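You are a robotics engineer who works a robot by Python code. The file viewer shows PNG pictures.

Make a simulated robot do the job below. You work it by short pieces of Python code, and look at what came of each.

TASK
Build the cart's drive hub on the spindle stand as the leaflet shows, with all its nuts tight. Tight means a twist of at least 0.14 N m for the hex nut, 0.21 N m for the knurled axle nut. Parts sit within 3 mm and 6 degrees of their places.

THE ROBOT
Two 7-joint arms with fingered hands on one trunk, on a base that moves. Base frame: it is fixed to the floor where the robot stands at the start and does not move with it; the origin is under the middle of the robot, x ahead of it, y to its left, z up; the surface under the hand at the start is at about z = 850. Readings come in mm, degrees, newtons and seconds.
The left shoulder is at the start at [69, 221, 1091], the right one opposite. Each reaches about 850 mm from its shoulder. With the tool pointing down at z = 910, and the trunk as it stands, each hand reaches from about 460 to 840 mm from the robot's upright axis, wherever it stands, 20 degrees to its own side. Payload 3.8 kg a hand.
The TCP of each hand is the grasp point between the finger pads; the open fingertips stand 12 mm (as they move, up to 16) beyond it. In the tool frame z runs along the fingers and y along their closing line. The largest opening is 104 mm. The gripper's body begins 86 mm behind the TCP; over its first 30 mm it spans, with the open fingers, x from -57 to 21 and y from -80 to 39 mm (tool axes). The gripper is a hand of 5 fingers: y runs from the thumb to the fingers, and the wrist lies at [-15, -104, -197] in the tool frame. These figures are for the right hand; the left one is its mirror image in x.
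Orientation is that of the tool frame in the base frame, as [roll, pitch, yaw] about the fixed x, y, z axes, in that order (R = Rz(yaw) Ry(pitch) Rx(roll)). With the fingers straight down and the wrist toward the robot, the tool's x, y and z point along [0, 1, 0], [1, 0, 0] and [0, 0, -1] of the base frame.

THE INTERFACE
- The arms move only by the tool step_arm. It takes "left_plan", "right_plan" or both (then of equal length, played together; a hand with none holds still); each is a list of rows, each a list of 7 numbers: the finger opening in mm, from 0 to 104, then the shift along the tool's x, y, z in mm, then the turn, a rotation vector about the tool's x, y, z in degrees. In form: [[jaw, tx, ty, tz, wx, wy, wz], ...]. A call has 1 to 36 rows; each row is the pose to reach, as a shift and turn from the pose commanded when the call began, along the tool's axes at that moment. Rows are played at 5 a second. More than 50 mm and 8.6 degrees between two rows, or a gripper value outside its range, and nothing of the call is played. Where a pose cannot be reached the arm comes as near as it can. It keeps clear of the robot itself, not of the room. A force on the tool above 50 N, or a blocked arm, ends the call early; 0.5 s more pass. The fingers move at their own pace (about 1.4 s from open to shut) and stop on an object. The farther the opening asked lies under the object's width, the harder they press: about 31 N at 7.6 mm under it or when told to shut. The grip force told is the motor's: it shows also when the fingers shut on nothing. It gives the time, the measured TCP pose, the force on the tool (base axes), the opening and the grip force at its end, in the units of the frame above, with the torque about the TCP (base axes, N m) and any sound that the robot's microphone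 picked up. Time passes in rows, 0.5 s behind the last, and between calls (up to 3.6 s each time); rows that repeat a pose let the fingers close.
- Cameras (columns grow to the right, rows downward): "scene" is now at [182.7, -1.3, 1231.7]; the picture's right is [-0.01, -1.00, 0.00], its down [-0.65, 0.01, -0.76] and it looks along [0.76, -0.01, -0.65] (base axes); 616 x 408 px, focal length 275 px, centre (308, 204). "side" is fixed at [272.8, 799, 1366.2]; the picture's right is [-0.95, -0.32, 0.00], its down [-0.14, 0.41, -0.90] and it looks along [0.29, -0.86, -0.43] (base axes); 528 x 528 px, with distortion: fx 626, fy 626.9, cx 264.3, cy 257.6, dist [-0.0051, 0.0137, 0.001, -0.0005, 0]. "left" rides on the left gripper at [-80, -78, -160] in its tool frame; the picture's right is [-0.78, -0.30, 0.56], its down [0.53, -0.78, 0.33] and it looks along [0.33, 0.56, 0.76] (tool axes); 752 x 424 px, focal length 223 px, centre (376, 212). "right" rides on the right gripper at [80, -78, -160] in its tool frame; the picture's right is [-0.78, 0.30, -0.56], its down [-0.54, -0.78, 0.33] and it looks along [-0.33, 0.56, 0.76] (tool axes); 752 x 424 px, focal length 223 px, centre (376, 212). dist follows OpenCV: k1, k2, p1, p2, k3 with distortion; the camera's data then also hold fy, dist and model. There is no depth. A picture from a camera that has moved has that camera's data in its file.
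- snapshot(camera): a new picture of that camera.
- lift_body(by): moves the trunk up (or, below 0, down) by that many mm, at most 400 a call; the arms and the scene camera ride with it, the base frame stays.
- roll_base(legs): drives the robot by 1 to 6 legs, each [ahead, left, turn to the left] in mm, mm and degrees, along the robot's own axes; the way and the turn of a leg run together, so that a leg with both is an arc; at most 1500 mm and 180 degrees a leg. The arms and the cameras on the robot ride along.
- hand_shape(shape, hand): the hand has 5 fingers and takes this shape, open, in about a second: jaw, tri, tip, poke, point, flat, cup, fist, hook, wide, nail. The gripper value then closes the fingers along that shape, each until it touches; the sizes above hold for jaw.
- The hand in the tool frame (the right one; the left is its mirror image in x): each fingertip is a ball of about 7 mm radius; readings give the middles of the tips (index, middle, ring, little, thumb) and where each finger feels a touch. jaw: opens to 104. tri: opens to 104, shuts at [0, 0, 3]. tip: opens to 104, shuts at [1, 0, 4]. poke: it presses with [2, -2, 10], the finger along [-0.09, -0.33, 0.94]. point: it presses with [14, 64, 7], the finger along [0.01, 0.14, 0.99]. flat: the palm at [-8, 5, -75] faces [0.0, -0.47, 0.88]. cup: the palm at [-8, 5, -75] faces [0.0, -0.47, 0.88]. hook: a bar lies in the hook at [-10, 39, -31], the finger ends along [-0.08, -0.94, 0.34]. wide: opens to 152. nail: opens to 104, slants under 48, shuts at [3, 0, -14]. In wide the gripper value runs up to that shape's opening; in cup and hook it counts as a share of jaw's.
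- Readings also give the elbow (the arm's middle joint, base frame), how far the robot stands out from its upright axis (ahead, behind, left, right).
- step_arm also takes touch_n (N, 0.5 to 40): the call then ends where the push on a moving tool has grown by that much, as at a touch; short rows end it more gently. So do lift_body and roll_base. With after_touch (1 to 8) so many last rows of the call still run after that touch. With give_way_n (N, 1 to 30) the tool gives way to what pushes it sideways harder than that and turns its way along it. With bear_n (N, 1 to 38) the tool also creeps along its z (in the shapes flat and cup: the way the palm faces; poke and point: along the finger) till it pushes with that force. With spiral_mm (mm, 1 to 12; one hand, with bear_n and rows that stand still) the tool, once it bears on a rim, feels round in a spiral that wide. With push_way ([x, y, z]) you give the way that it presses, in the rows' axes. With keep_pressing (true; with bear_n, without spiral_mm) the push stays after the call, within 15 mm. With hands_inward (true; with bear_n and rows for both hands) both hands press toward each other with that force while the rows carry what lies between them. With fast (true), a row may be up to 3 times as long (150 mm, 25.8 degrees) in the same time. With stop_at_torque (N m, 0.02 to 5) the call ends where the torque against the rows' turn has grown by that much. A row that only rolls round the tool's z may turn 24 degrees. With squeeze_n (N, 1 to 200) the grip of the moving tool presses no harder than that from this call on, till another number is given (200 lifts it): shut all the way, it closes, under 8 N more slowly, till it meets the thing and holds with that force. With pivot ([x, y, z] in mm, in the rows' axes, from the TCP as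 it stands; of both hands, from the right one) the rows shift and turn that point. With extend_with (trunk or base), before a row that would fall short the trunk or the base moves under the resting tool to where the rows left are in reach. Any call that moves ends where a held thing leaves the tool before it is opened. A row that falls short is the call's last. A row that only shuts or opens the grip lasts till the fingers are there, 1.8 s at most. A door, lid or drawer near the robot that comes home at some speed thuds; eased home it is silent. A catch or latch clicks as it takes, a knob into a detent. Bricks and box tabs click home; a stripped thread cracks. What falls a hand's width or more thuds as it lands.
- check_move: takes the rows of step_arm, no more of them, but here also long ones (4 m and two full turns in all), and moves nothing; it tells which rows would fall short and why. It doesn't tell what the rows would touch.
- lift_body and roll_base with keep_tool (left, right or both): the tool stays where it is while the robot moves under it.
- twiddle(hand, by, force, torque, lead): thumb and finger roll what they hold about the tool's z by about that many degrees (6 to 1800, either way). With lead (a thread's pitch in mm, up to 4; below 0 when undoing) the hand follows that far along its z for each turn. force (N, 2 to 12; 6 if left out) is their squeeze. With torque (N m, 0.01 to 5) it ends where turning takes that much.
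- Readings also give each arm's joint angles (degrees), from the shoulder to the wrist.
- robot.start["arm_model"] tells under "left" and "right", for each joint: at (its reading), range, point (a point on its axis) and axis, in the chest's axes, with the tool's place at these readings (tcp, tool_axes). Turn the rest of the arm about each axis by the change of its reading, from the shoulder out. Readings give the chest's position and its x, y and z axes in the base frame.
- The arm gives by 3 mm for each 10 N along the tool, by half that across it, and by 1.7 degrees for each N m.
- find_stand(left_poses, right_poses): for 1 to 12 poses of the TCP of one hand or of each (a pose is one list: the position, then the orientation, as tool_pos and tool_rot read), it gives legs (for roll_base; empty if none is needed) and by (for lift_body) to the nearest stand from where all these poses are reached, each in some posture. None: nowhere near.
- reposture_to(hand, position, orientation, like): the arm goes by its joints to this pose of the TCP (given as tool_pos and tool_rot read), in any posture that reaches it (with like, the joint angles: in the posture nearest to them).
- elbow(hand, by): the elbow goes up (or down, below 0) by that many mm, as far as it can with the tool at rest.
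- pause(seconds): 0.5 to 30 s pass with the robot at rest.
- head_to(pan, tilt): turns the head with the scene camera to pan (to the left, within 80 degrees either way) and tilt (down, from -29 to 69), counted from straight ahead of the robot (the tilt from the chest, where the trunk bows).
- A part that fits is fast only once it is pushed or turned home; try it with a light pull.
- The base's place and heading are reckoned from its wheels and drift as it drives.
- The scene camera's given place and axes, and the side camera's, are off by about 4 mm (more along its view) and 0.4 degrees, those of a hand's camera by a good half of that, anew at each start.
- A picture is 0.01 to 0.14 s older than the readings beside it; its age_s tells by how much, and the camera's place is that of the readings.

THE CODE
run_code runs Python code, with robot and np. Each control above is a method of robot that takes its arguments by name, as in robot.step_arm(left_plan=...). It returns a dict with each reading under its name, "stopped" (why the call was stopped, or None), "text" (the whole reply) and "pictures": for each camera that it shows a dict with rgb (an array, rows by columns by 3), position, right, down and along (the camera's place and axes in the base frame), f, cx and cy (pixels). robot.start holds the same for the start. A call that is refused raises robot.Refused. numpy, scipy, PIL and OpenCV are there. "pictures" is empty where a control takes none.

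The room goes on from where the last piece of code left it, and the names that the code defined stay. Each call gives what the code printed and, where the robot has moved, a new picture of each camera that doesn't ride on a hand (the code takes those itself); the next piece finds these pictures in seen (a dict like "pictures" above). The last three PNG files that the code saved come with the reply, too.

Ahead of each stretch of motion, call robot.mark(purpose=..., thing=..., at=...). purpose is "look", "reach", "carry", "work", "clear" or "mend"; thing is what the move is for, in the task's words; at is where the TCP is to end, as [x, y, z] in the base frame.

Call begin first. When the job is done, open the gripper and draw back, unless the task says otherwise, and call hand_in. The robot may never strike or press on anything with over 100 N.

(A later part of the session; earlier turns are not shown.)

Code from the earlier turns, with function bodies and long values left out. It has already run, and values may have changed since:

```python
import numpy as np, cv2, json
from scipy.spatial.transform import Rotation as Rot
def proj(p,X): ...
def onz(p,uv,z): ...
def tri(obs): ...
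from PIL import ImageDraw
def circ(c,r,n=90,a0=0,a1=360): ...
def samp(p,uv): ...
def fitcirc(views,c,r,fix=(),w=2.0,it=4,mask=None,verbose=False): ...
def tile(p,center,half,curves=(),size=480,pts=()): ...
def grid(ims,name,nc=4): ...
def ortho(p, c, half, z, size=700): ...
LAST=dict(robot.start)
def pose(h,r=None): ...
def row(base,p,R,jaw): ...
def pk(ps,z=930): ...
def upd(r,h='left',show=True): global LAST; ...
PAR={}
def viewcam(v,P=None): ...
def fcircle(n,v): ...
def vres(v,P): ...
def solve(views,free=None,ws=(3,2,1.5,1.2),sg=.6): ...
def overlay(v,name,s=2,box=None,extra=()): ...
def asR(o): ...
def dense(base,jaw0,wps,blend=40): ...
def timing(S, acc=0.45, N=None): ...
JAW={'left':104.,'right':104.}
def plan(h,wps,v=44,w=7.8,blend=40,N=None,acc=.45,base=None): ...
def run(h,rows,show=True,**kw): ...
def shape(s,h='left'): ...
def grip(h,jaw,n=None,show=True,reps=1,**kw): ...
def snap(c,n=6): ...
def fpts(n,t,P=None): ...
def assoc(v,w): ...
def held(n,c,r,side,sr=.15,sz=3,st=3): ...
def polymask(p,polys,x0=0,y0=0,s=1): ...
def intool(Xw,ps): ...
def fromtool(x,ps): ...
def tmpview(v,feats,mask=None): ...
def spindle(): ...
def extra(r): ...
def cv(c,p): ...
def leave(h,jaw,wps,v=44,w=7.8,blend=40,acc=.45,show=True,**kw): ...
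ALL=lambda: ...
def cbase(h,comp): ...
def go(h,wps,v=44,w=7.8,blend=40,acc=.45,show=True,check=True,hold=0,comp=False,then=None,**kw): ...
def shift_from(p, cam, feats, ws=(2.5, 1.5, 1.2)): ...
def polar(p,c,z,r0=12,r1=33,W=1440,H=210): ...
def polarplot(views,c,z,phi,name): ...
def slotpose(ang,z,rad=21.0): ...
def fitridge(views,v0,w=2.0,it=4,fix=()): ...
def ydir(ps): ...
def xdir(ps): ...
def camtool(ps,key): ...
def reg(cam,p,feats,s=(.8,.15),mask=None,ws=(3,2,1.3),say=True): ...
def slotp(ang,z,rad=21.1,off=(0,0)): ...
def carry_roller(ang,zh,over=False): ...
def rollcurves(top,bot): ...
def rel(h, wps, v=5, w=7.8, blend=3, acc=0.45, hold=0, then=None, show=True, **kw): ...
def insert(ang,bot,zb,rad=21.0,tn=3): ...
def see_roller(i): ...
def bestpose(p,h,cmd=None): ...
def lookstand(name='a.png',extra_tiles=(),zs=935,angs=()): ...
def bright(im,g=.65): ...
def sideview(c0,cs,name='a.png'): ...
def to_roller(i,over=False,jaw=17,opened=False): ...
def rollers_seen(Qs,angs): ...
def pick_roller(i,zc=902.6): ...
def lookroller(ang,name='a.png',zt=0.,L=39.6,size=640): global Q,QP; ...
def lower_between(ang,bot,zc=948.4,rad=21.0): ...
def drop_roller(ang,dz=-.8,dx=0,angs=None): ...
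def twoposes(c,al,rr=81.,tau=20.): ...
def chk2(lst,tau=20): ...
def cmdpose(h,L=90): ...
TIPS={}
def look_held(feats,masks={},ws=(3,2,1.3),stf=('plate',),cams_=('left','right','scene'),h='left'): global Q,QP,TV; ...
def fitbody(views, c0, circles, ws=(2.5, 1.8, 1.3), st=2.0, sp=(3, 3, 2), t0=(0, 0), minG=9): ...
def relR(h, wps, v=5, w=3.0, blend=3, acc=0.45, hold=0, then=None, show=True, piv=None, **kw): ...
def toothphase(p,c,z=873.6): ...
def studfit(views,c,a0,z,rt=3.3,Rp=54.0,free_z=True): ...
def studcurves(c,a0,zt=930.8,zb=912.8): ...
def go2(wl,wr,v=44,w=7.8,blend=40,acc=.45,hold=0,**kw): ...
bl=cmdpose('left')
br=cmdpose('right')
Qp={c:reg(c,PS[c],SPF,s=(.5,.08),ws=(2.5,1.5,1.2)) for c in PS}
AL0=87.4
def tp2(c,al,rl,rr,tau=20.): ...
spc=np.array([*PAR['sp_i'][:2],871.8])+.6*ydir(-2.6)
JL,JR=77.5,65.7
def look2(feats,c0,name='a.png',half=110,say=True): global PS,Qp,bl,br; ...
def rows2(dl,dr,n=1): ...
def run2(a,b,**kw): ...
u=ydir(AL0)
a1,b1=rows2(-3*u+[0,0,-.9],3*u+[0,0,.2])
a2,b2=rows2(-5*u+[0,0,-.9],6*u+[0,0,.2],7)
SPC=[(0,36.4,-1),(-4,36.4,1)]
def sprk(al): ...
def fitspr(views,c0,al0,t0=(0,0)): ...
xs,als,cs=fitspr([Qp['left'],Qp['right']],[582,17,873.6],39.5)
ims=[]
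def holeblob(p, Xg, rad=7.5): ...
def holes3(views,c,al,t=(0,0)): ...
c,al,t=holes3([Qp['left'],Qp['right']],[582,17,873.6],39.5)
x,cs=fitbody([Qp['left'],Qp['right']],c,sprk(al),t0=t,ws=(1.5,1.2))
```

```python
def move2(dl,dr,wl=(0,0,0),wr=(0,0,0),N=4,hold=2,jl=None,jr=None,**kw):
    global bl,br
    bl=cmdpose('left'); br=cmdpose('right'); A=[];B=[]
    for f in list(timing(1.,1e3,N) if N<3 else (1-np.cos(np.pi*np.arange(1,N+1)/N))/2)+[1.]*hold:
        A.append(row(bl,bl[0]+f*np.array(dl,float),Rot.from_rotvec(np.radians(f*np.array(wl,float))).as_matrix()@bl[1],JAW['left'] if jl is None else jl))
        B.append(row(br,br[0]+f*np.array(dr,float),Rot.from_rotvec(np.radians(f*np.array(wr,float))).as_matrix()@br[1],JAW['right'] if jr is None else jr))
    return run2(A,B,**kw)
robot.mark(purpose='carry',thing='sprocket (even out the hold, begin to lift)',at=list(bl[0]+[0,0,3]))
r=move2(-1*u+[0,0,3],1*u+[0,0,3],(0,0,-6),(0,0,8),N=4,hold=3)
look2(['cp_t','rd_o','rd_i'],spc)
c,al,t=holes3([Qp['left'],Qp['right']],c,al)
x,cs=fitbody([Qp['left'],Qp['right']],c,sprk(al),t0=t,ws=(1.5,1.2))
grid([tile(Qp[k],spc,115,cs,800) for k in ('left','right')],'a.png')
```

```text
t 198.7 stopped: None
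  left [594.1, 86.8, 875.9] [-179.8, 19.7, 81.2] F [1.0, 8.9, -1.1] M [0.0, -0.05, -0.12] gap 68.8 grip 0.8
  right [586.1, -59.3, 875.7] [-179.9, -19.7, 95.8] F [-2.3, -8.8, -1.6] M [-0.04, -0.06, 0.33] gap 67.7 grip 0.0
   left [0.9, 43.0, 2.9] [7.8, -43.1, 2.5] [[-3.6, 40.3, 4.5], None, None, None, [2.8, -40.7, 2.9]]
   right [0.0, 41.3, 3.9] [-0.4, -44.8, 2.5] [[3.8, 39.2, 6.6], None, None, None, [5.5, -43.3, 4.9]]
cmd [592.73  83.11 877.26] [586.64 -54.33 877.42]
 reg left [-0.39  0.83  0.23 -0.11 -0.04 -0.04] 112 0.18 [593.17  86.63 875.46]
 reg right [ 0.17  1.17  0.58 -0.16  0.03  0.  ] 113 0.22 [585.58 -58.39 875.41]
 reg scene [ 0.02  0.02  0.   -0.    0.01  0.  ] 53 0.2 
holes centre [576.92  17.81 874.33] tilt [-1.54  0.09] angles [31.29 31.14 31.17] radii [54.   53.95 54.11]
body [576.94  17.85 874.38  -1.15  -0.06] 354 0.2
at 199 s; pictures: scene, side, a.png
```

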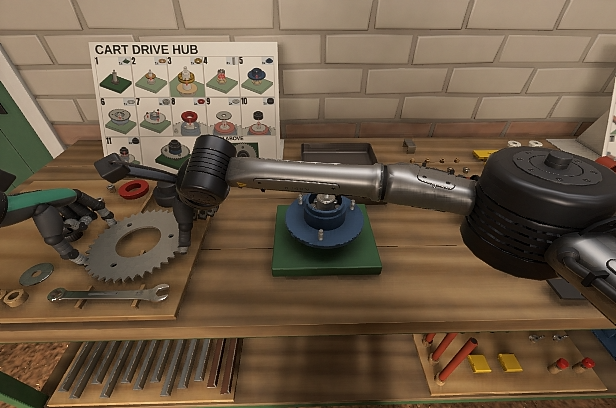

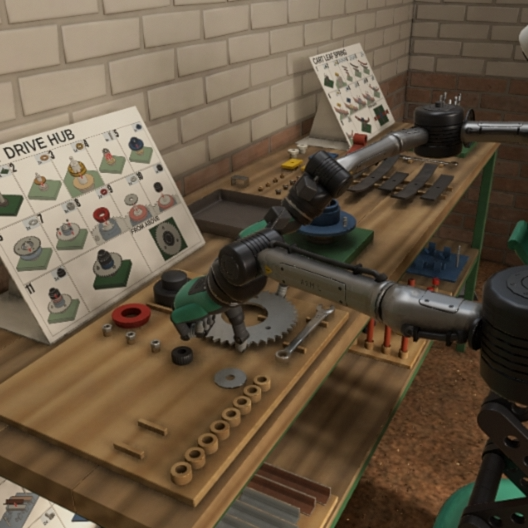

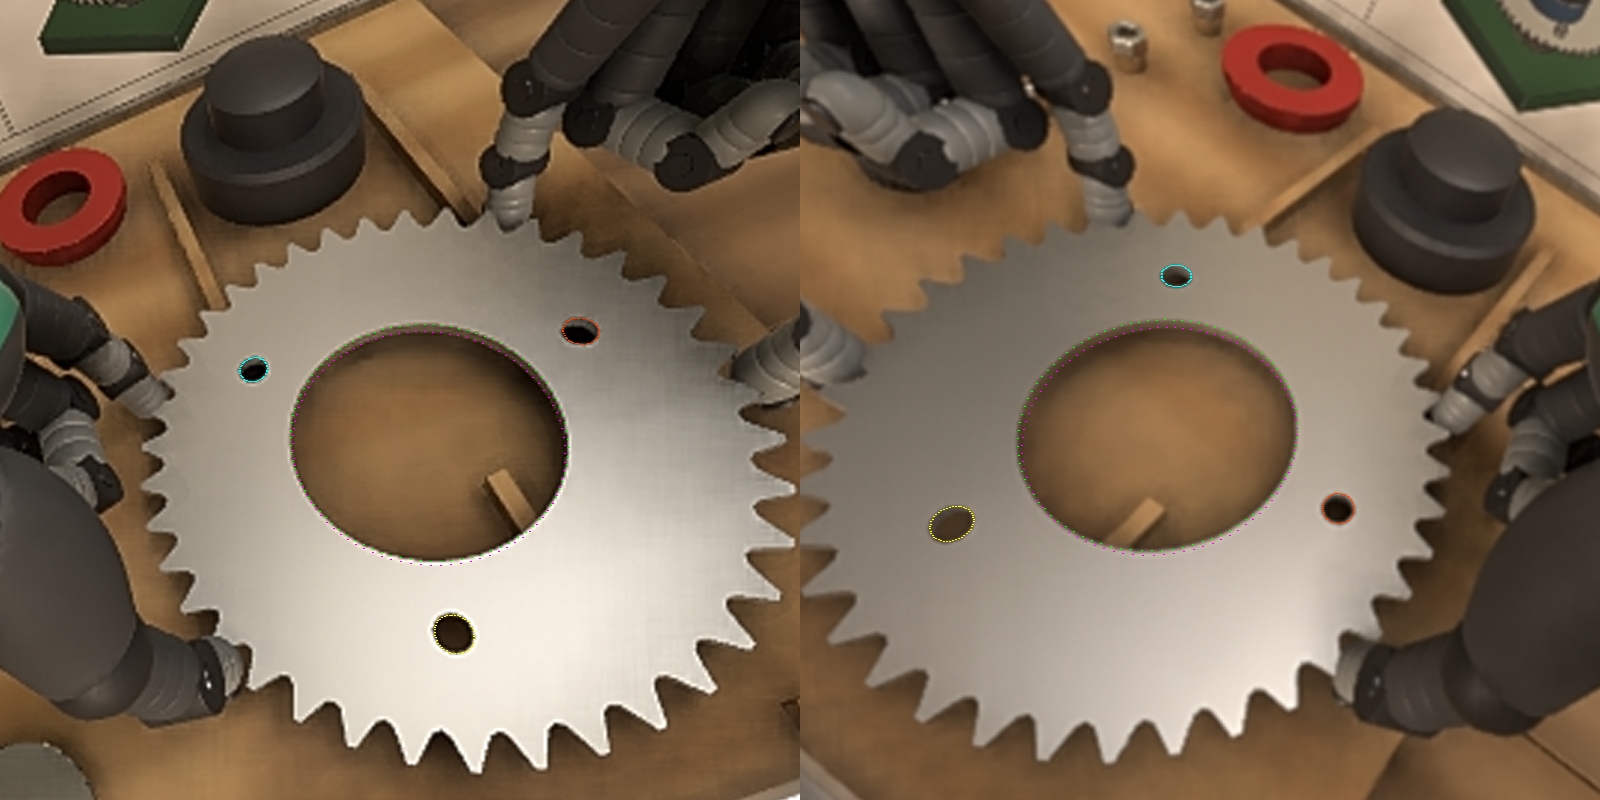

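```python
import inspect
from PIL import Image
ims={k:snap(k) for k in ['scene','side','left','right']}
Image.fromarray(ims['scene']['rgb']).resize((1232,816),Image.LANCZOS).save('a.png')
Image.fromarray(np.vstack([ims['left']['rgb'],ims['right']['rgb']])).resize((1128,1272),Image.LANCZOS).save('b.png')
Image.fromarray(ims['side']['rgb']).resize((1056,1056),Image.LANCZOS).save('c.png')
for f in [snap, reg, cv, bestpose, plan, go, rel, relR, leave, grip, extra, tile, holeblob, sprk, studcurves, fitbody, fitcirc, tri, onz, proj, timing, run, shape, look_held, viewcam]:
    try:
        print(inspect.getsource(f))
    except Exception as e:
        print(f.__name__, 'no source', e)
```

```text
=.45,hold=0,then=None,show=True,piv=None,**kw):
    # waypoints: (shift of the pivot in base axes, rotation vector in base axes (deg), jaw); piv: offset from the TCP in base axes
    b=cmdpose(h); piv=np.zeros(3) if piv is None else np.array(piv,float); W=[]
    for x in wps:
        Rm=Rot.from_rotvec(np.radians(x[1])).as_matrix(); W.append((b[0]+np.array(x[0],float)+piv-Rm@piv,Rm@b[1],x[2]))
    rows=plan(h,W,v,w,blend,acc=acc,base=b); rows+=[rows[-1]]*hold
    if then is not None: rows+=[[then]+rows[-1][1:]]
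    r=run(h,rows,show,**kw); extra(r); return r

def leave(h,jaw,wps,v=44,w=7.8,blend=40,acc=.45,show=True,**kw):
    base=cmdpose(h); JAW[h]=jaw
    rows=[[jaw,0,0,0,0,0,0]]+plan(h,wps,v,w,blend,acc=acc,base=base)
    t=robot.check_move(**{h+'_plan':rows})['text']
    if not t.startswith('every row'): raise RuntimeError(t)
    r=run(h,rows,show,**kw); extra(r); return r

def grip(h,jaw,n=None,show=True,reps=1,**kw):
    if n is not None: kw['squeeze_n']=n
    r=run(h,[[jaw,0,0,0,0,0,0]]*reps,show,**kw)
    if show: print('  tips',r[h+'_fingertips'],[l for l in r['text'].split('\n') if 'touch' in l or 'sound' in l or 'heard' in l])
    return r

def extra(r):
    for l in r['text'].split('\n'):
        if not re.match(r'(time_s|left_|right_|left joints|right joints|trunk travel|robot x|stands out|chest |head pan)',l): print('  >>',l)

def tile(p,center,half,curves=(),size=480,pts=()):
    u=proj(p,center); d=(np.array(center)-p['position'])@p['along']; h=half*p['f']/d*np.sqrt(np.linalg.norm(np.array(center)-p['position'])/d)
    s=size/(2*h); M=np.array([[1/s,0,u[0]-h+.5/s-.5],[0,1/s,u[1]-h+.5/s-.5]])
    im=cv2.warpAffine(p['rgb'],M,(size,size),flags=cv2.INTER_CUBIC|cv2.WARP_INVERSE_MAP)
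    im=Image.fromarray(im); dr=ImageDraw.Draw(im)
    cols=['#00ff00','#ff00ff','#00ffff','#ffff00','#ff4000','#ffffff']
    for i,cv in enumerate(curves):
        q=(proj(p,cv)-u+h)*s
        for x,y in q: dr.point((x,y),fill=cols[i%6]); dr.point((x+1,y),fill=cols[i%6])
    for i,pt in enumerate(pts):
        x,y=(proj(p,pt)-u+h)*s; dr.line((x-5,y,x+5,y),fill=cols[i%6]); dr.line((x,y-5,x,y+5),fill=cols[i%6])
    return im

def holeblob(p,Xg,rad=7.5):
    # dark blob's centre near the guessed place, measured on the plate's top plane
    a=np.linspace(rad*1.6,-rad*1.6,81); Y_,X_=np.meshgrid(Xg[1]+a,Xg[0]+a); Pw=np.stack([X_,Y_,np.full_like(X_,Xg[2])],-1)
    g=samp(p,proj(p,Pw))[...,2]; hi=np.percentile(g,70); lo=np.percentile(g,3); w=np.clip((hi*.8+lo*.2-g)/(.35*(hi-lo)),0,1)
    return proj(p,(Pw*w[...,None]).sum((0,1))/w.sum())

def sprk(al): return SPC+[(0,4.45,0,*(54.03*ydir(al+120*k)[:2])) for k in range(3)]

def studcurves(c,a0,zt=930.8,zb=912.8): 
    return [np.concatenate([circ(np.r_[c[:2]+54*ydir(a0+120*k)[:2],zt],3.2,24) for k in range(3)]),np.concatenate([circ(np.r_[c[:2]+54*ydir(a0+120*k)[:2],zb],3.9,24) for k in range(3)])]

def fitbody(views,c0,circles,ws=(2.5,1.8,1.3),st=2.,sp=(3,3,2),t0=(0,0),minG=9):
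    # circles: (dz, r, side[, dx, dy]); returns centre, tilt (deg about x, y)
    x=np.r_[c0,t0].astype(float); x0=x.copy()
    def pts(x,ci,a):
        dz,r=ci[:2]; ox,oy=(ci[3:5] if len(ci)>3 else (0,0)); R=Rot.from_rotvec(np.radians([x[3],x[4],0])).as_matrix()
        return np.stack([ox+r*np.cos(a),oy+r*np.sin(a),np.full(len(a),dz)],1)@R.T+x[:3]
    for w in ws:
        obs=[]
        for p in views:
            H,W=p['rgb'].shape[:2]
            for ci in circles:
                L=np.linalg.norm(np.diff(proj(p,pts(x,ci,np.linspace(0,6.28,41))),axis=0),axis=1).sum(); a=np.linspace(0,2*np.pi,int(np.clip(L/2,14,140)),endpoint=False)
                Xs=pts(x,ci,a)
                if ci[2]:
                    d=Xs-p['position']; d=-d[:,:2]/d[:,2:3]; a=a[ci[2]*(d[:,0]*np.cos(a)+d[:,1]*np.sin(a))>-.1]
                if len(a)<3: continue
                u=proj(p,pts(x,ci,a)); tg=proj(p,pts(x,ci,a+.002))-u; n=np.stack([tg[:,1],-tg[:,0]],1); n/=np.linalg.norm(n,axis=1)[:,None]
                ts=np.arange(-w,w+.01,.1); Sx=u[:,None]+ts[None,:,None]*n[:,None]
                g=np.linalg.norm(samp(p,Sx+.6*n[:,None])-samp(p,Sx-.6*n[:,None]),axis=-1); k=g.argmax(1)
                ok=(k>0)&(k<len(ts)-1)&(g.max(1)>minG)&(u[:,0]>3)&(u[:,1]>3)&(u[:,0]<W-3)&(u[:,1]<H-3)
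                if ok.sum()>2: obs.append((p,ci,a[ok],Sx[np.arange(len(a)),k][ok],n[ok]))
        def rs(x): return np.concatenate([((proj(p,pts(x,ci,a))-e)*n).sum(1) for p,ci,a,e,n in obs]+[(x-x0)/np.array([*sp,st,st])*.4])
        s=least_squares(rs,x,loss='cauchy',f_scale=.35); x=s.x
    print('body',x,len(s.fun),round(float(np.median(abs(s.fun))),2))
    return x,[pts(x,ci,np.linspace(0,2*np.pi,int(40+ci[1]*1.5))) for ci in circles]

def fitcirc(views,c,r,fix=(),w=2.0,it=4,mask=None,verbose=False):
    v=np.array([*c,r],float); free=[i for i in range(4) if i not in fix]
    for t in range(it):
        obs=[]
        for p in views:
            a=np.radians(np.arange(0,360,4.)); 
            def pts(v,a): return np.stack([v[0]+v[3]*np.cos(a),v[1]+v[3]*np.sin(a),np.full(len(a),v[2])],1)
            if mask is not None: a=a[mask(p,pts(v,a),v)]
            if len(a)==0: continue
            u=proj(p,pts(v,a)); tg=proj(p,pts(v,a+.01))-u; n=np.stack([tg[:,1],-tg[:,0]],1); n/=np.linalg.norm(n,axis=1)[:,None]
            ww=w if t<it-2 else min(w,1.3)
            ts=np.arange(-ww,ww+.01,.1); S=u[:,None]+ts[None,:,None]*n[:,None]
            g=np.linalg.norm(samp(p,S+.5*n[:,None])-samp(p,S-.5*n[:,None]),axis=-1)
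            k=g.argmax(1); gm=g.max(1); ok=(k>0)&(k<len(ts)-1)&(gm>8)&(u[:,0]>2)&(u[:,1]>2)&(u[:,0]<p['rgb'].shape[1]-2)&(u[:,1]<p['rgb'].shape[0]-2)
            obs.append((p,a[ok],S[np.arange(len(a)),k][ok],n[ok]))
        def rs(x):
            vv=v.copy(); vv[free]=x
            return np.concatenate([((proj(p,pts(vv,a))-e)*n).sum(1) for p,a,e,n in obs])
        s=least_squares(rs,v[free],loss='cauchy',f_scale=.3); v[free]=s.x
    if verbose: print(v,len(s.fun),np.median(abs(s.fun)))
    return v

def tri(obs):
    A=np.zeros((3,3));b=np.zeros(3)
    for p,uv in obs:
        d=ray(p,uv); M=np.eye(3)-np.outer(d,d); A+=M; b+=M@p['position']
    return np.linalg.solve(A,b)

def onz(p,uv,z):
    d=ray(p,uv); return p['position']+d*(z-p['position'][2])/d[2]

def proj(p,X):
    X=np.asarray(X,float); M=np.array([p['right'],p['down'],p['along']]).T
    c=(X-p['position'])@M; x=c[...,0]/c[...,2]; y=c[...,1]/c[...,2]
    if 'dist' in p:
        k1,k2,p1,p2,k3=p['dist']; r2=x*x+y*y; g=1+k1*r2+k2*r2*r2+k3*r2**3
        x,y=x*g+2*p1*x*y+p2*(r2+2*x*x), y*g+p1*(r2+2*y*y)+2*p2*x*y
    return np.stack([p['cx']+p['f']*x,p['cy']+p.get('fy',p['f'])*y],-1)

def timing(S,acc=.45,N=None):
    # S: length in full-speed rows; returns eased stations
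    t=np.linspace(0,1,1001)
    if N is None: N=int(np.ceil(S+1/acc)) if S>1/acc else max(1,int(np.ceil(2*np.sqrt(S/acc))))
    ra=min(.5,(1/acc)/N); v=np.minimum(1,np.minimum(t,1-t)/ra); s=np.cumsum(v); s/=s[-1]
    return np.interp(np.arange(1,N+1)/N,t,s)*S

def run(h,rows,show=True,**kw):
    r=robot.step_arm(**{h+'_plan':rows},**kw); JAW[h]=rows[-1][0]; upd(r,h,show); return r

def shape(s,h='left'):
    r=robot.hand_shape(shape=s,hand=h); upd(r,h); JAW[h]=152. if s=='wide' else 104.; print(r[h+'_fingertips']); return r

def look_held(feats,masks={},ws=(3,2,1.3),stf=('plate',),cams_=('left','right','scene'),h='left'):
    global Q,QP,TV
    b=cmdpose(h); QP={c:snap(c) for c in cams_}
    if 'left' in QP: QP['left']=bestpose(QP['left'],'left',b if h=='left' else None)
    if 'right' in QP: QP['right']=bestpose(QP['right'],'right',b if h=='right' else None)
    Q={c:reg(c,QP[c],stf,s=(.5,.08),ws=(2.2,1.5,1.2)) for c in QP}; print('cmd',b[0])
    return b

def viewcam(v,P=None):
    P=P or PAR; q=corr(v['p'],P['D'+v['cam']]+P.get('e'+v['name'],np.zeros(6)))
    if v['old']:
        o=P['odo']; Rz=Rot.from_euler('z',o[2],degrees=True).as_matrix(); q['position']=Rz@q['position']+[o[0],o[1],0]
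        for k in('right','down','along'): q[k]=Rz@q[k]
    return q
at 199 s; pictures: a.png, b.png, c.png
```

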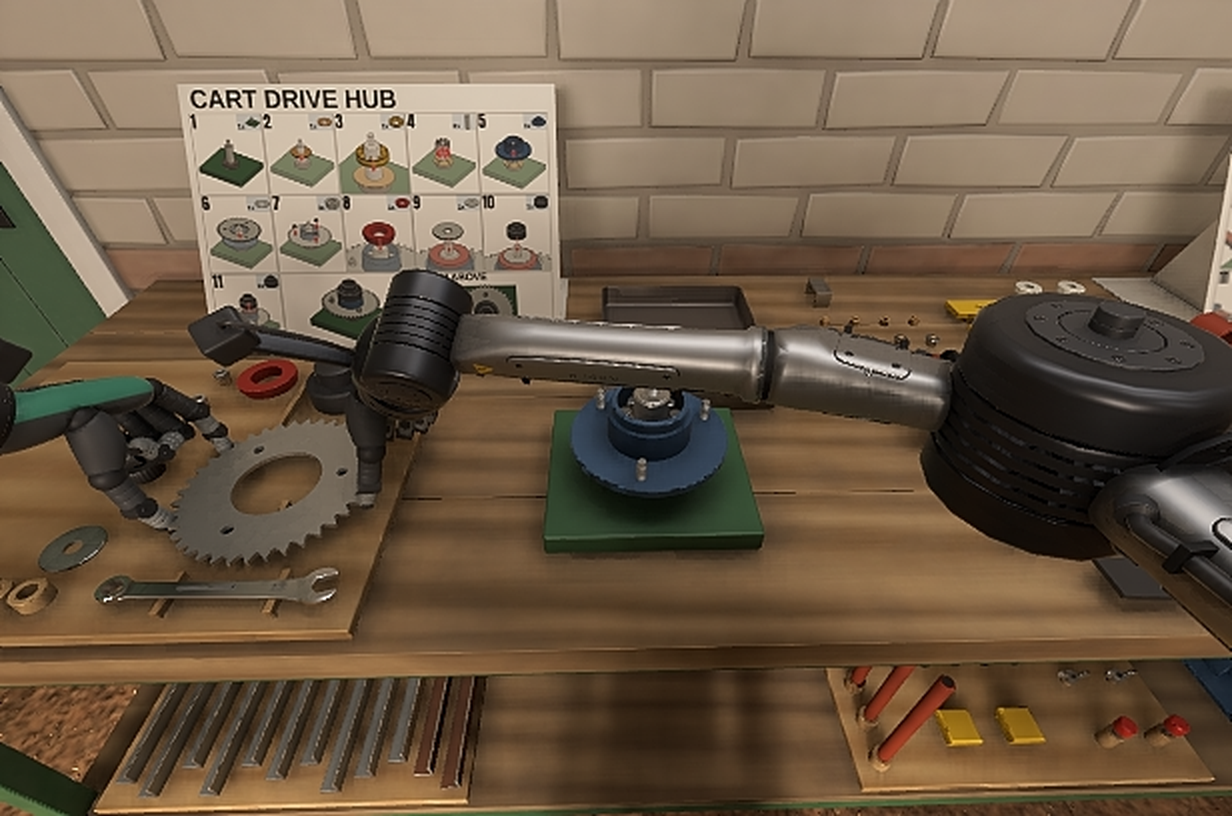

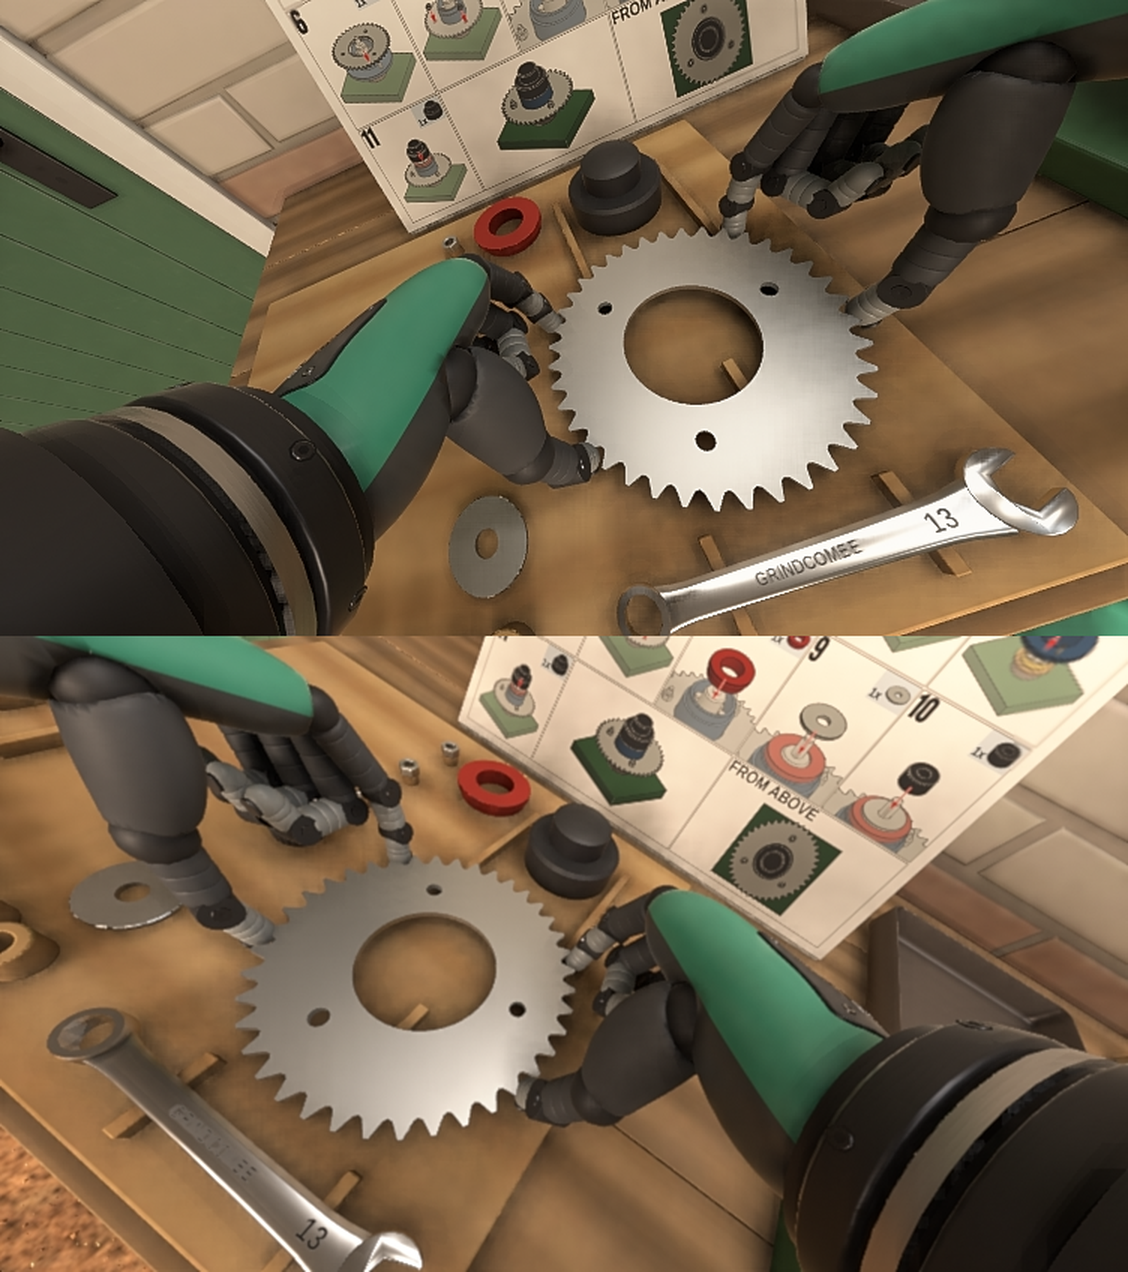

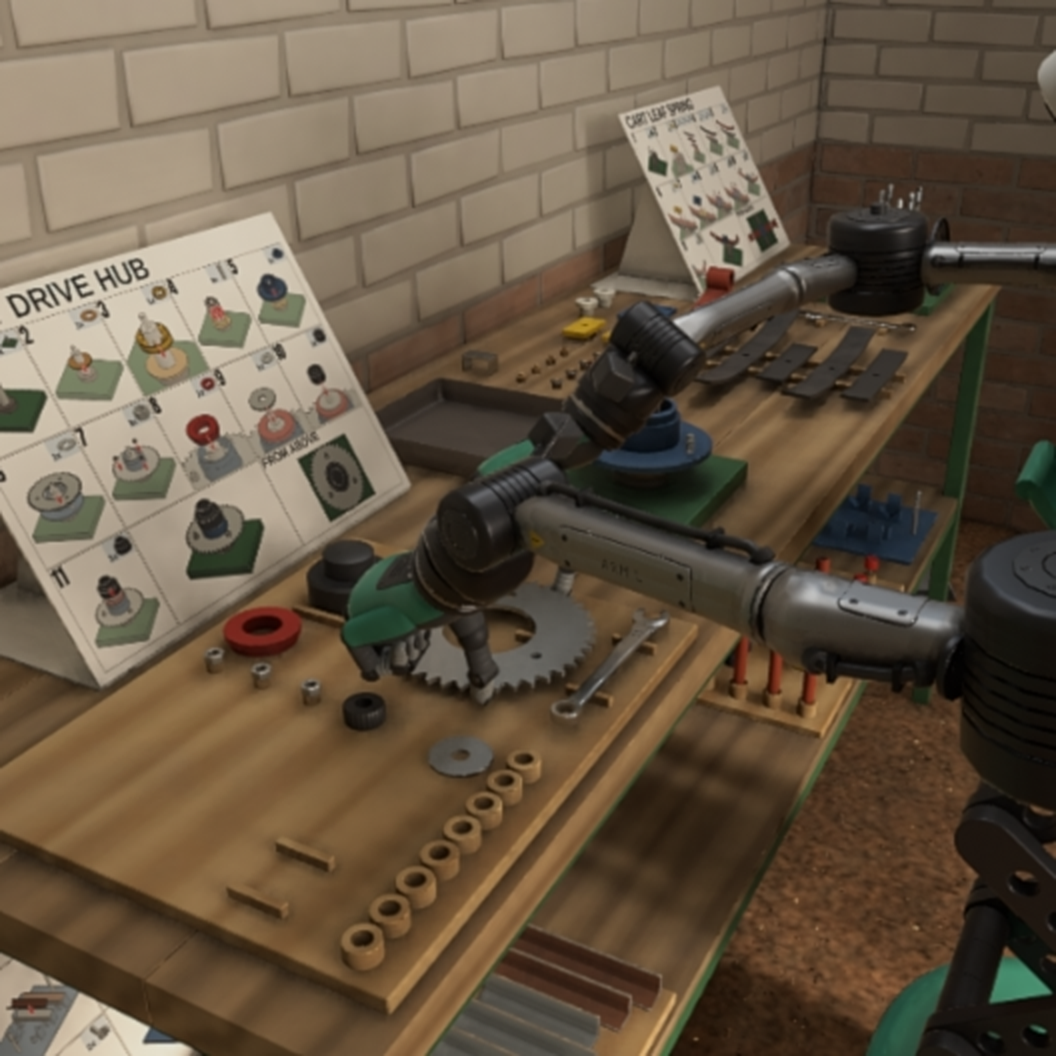

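```python
def contacts():
    for h in('left','right'):
        p,R=pose(h); T=np.array(LAST[h+'_fingertips'],float)
        tc=LAST[h+'_touch']
        for i,n in((0,'idx'),(4,'thumb')):
            w=p+R@T[i]; d=w-c
            s=''
            try:
                q=p+R@np.array(tc[i],float); s=f' touch {np.round(q,1)} r {np.linalg.norm((q-c)[:2]):.1f}'
            except Exception as e: s=' no touch'
            print(h,n,np.round(w,1),'r',round(np.linalg.norm(d[:2]),1),'ang',round(np.degrees(np.arctan2(d[1],d[0])),1),s)
contacts(); print(LAST['left_touch'])
```

```text
left idx [636.6  80.  872.7] r 86.2 ang 46.2  touch [633.2  75.7 872.7] r 80.7
left thumb [552.5  99.9 871.1] r 85.6 ang 106.6  touch [554.1  94.7 872.4] r 80.2
right idx [627.  -53.8 872. ] r 87.4 ang -55.0  touch [624.5 -49.5 870.7] r 82.5
right thumb [541.5 -63.4 873.3] r 88.6 ang -113.6  touch [542.3 -56.9 873. ] r 82.3
[[-3.6, 40.3, 4.5], None, None, None, [2.8, -40.7, 2.9]]
at 199 s; pictures: none, as the robot has not moved
```

```python
def seq2(keys,hold=2,**kw):
    # keys: (rows, dl, dr, wl, wr) cumulative from the commanded poses, base axes
    global bl,br
    bl=cmdpose('left'); br=cmdpose('right'); A=[];B=[]; prev=np.zeros((4,3))
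    for k in keys:
        N=k[0]; cur=np.array(k[1:5],float)
        for f in (1-np.cos(np.pi*np.arange(1,N+1)/N))/2:
            x=prev+(cur-prev)*f
            A.append(row(bl,bl[0]+x[0],Rot.from_rotvec(np.radians(x[2])).as_matrix()@bl[1],JAW['left']))
            B.append(row(br,br[0]+x[1],Rot.from_rotvec(np.radians(x[3])).as_matrix()@br[1],JAW['right']))
        prev=cur
    A+=[A[-1]]*hold; B+=[B[-1]]*hold
    return run2(A,B,**kw)
robot.mark(purpose='carry',thing='sprocket',at=[592,82,886])
r=seq2([(2,(0,-.7,.5),(0,1.2,0),(0,0,-.7),(0,0,1.4)),(5,(0,-.7,10),(0,1.2,9),(0,0,-.7),(0,0,1.4))],hold=3)
print(r['left_mean force'],r['right_mean force'])
look2(['cp_t','rd_o','rd_i'],c)
c,al,t=holes3([Qp['left'],Qp['right']],c+[0,0,8],al,t)
contacts()
grid([tile(Qp[k],c,110,size=600) for k in('left','right')],'a.png',2)
```

```text
t 200.9 stopped: None
  left [592.1, 81.8, 887.8] [-179.9, 20.2, 80.7] F [-0.1, 0.7, -0.2] M [-0.01, -0.01, -0.04] gap 77.5 grip 0.0
  right [587.1, -54.0, 887.7] [179.9, -20.0, 96.8] F [0.0, -0.7, 0.4] M [0.0, 0.03, 0.0] gap 64.1 grip 0.0
   left [-0.2, 45.4, 4.2] [-0.9, -46.0, 4.2] None
   right [-0.1, 38.3, 3.7] [-0.2, -41.8, 3.1] None
[0.12, -0.26, 0.28] [-0.04, -0.08, -0.56]
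cmd [592.56  82.49 887.42] [586.61 -53.22 886.51]
 reg left [ 0.19  0.04  0.13 -0.02  0.04 -0.02] 110 0.22 [592.08  82.03 887.5 ]
 reg right [-0.53  0.85  0.34 -0.11 -0.05 -0.02] 102 0.2 [585.6  -53.35 885.93]
 reg scene [-0.   -0.02 -0.    0.    0.   -0.  ] 55 0.2 
holes centre [575.59  24.86 885.37] tilt [-23.82   0.93] angles [26.51 24.2  18.92] radii [60.01 52.74 62.7 ]
left idx [636.6  72.8 883.9] r 77.6 ang 38.2  touch [631.1  70.4 884.8] r 71.8
left thumb [546.3  87.  884.2] r 68.7 ang 115.2  touch [552.2  90.  884.2] r 69.2
right idx [625.  -48.3 884.3] r 88.3 ang -56.0  touch [625.3 -43.6 882.9] r 84.6
right thumb [545.5 -58.1 884.6] r 88.2 ang -110.0  touch [543.3 -52.3 884.9] r 83.6
at 201 s; pictures: scene, side, a.png
```

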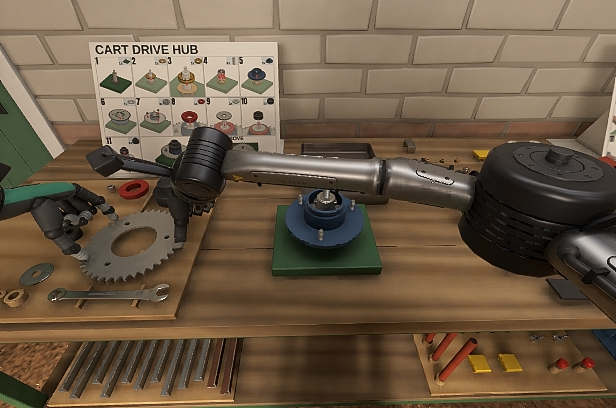

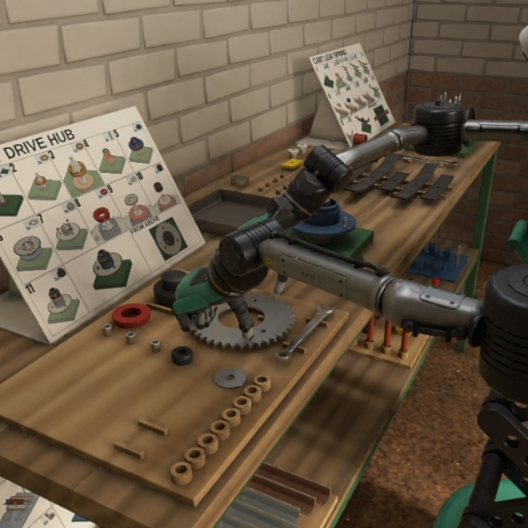

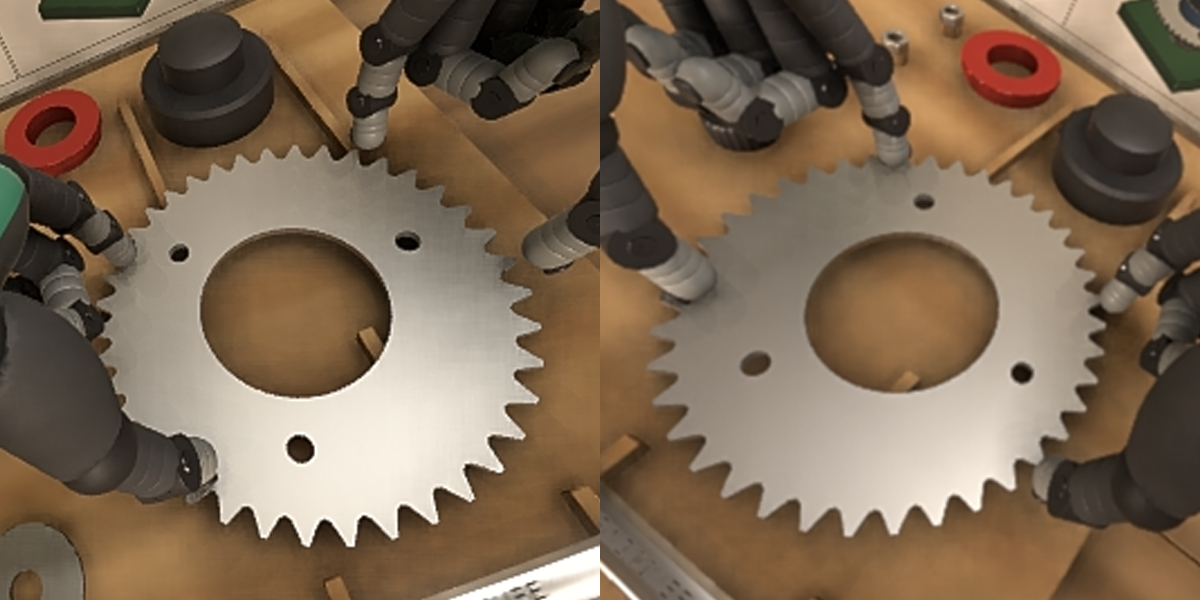

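```python
V=[Qp['left'],Qp['right']]
print(SPC)
x,cur=fitbody(V,[576,24,873.],SPC[:1] if isinstance(SPC,list) else SPC,ws=(6,4,2.5,1.5),sp=(8,8,2))
c=x[:3]; 
grid([tile(Qp[k],c,110,curves=cur,size=700) for k in('left','right')],'a.png',2)
```

```text
[(0, 36.4, -1), (-4, 36.4, 1)]
body [579.85  25.86 871.31  -0.12   1.54] 115 0.18
at 201 s; pictures: a.png
```

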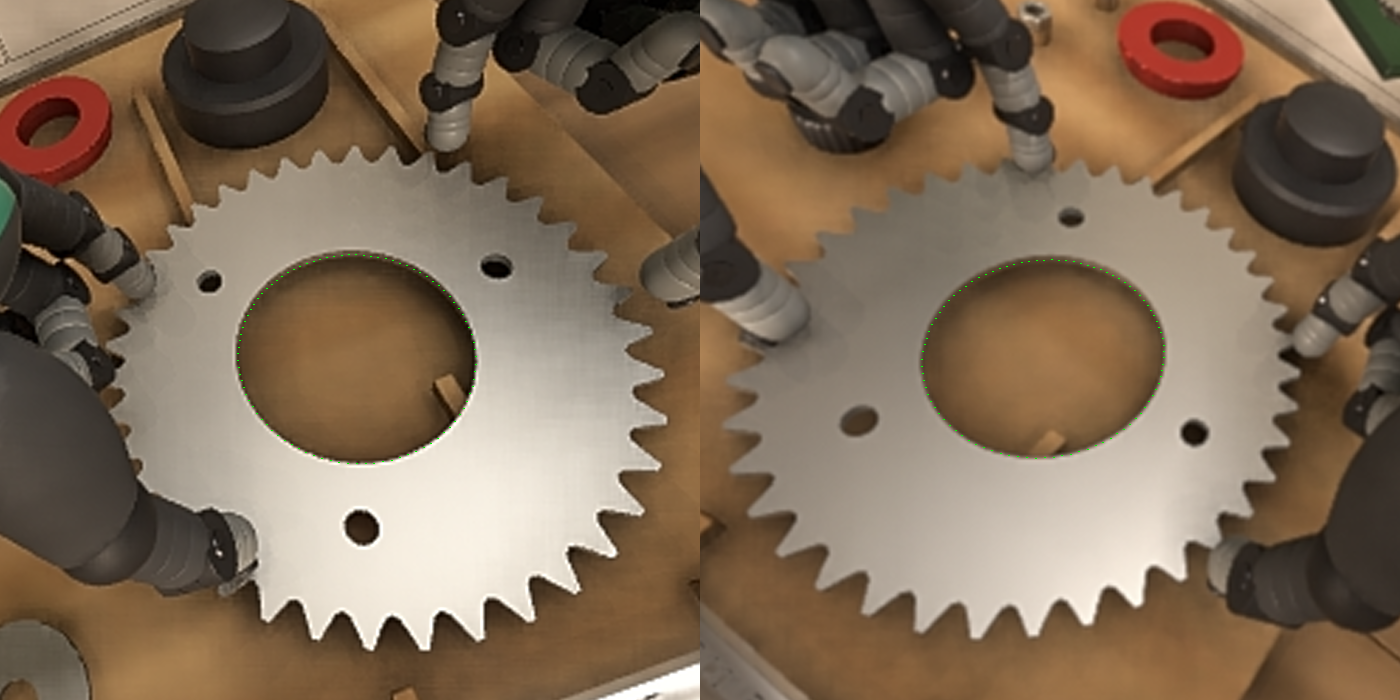

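```python
c,al,t=holes3(V,[579.85,25.86,872.],28,(0,0))
c,al,t=holes3(V,c,al,t)
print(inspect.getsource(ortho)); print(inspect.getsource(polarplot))
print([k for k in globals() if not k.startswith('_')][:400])
print(robot.start['text'][:3000])
```

```text
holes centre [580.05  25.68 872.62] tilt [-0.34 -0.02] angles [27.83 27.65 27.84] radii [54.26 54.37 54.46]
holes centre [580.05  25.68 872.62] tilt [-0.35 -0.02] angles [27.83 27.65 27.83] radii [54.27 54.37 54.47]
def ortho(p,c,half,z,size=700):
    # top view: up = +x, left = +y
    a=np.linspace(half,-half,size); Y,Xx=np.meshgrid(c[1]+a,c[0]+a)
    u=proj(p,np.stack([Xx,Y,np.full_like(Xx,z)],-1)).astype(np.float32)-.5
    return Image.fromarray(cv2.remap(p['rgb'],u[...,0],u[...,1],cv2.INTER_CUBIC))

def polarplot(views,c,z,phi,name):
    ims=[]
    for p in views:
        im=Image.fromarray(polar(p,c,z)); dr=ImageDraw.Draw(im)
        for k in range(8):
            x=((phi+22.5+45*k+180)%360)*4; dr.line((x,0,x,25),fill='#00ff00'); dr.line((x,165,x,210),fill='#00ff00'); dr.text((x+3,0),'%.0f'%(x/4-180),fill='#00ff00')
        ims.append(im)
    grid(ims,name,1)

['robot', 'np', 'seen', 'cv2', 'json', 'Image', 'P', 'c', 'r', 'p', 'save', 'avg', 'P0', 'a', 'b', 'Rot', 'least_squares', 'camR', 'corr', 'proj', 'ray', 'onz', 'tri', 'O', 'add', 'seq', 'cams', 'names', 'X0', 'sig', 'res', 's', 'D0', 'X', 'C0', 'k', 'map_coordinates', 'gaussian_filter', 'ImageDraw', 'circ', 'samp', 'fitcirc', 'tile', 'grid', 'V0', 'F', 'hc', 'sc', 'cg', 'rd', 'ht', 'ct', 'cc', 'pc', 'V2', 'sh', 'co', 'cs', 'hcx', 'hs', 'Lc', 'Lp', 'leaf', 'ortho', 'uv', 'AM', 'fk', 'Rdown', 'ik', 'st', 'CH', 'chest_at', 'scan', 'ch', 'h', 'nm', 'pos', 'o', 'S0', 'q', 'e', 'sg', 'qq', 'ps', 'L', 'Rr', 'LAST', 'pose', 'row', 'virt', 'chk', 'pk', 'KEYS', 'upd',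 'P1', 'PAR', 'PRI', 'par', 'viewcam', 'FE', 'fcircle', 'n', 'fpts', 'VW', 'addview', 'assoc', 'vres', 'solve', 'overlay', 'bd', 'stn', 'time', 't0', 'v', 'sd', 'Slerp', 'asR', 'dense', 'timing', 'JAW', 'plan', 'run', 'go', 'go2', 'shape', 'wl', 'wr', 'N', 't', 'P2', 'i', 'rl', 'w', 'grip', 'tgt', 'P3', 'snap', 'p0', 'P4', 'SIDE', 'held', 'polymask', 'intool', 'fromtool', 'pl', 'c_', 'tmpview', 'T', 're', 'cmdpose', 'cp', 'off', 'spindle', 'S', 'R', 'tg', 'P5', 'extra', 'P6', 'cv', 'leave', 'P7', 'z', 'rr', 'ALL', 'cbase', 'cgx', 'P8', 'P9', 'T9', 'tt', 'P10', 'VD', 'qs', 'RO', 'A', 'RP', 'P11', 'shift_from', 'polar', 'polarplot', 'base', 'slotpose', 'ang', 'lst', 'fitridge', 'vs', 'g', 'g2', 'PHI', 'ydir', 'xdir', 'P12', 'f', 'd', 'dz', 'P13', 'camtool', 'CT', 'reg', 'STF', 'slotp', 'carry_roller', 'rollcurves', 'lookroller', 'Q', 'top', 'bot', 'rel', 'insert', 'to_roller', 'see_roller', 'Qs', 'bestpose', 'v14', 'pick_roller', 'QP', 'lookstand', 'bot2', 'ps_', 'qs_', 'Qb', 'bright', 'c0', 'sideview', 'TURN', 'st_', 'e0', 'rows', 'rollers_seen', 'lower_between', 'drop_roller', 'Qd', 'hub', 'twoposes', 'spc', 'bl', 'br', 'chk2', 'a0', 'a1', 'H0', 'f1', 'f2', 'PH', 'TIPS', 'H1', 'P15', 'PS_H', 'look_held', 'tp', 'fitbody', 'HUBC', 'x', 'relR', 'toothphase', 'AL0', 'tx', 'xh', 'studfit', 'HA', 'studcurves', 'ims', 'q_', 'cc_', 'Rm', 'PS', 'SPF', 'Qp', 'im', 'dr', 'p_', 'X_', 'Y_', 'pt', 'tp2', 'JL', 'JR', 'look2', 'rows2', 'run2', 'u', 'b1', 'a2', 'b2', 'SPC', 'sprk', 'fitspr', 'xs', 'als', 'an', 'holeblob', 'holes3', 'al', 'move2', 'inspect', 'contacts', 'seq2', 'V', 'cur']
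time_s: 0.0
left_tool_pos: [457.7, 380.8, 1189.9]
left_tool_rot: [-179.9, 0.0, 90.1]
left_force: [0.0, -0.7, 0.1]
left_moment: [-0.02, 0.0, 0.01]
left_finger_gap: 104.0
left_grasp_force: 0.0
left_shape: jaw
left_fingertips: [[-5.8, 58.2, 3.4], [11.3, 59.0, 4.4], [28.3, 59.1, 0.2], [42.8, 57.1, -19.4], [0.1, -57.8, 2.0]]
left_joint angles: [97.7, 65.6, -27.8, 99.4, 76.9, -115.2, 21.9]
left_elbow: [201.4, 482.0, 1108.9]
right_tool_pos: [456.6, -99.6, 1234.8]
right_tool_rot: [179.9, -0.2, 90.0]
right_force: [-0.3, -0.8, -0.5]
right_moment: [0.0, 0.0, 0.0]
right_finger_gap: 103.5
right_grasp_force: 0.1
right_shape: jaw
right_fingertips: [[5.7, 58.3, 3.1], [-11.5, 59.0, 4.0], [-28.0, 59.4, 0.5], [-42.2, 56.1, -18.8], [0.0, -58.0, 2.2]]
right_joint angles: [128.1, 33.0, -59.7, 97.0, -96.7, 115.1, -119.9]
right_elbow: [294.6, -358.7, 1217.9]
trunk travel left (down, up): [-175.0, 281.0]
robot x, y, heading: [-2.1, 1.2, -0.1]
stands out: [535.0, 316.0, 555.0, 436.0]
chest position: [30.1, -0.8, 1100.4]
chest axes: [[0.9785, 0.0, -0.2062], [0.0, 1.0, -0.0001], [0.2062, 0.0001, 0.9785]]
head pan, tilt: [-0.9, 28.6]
at 201 s; pictures: none, as the robot has not moved
```

```python
def annot(im,cc,half,pts=(),size=700,step=20):
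    dr=ImageDraw.Draw(im); s=size/(2*half)
    for gx in np.arange(np.ceil((cc[0]-half)/step)*step,cc[0]+half,step):
        y=(cc[0]+half-gx)*s; dr.line((0,y,8,y),fill='#00ff00'); dr.text((10,y-5),'%d'%gx,fill='#00ff00')
    for gy in np.arange(np.ceil((cc[1]-half)/step)*step,cc[1]+half,step):
        x=(cc[1]+half-gy)*s; dr.line((x,0,x,8),fill='#00ff00'); dr.text((x-8,10),'%d'%gy,fill='#00ff00')
    for q in pts:
        x=(cc[1]+half-q[1])*s; y=(cc[0]+half-q[0])*s; dr.ellipse((x-3,y-3,x+3,y+3),outline='#ff00ff')
    return im
grid([annot(ortho(Qp[k],c,150,z),c,150) for z in (872.6,866) for k in('left','right')],'a.png',2)
```

```text
at 201 s; pictures: a.png
```

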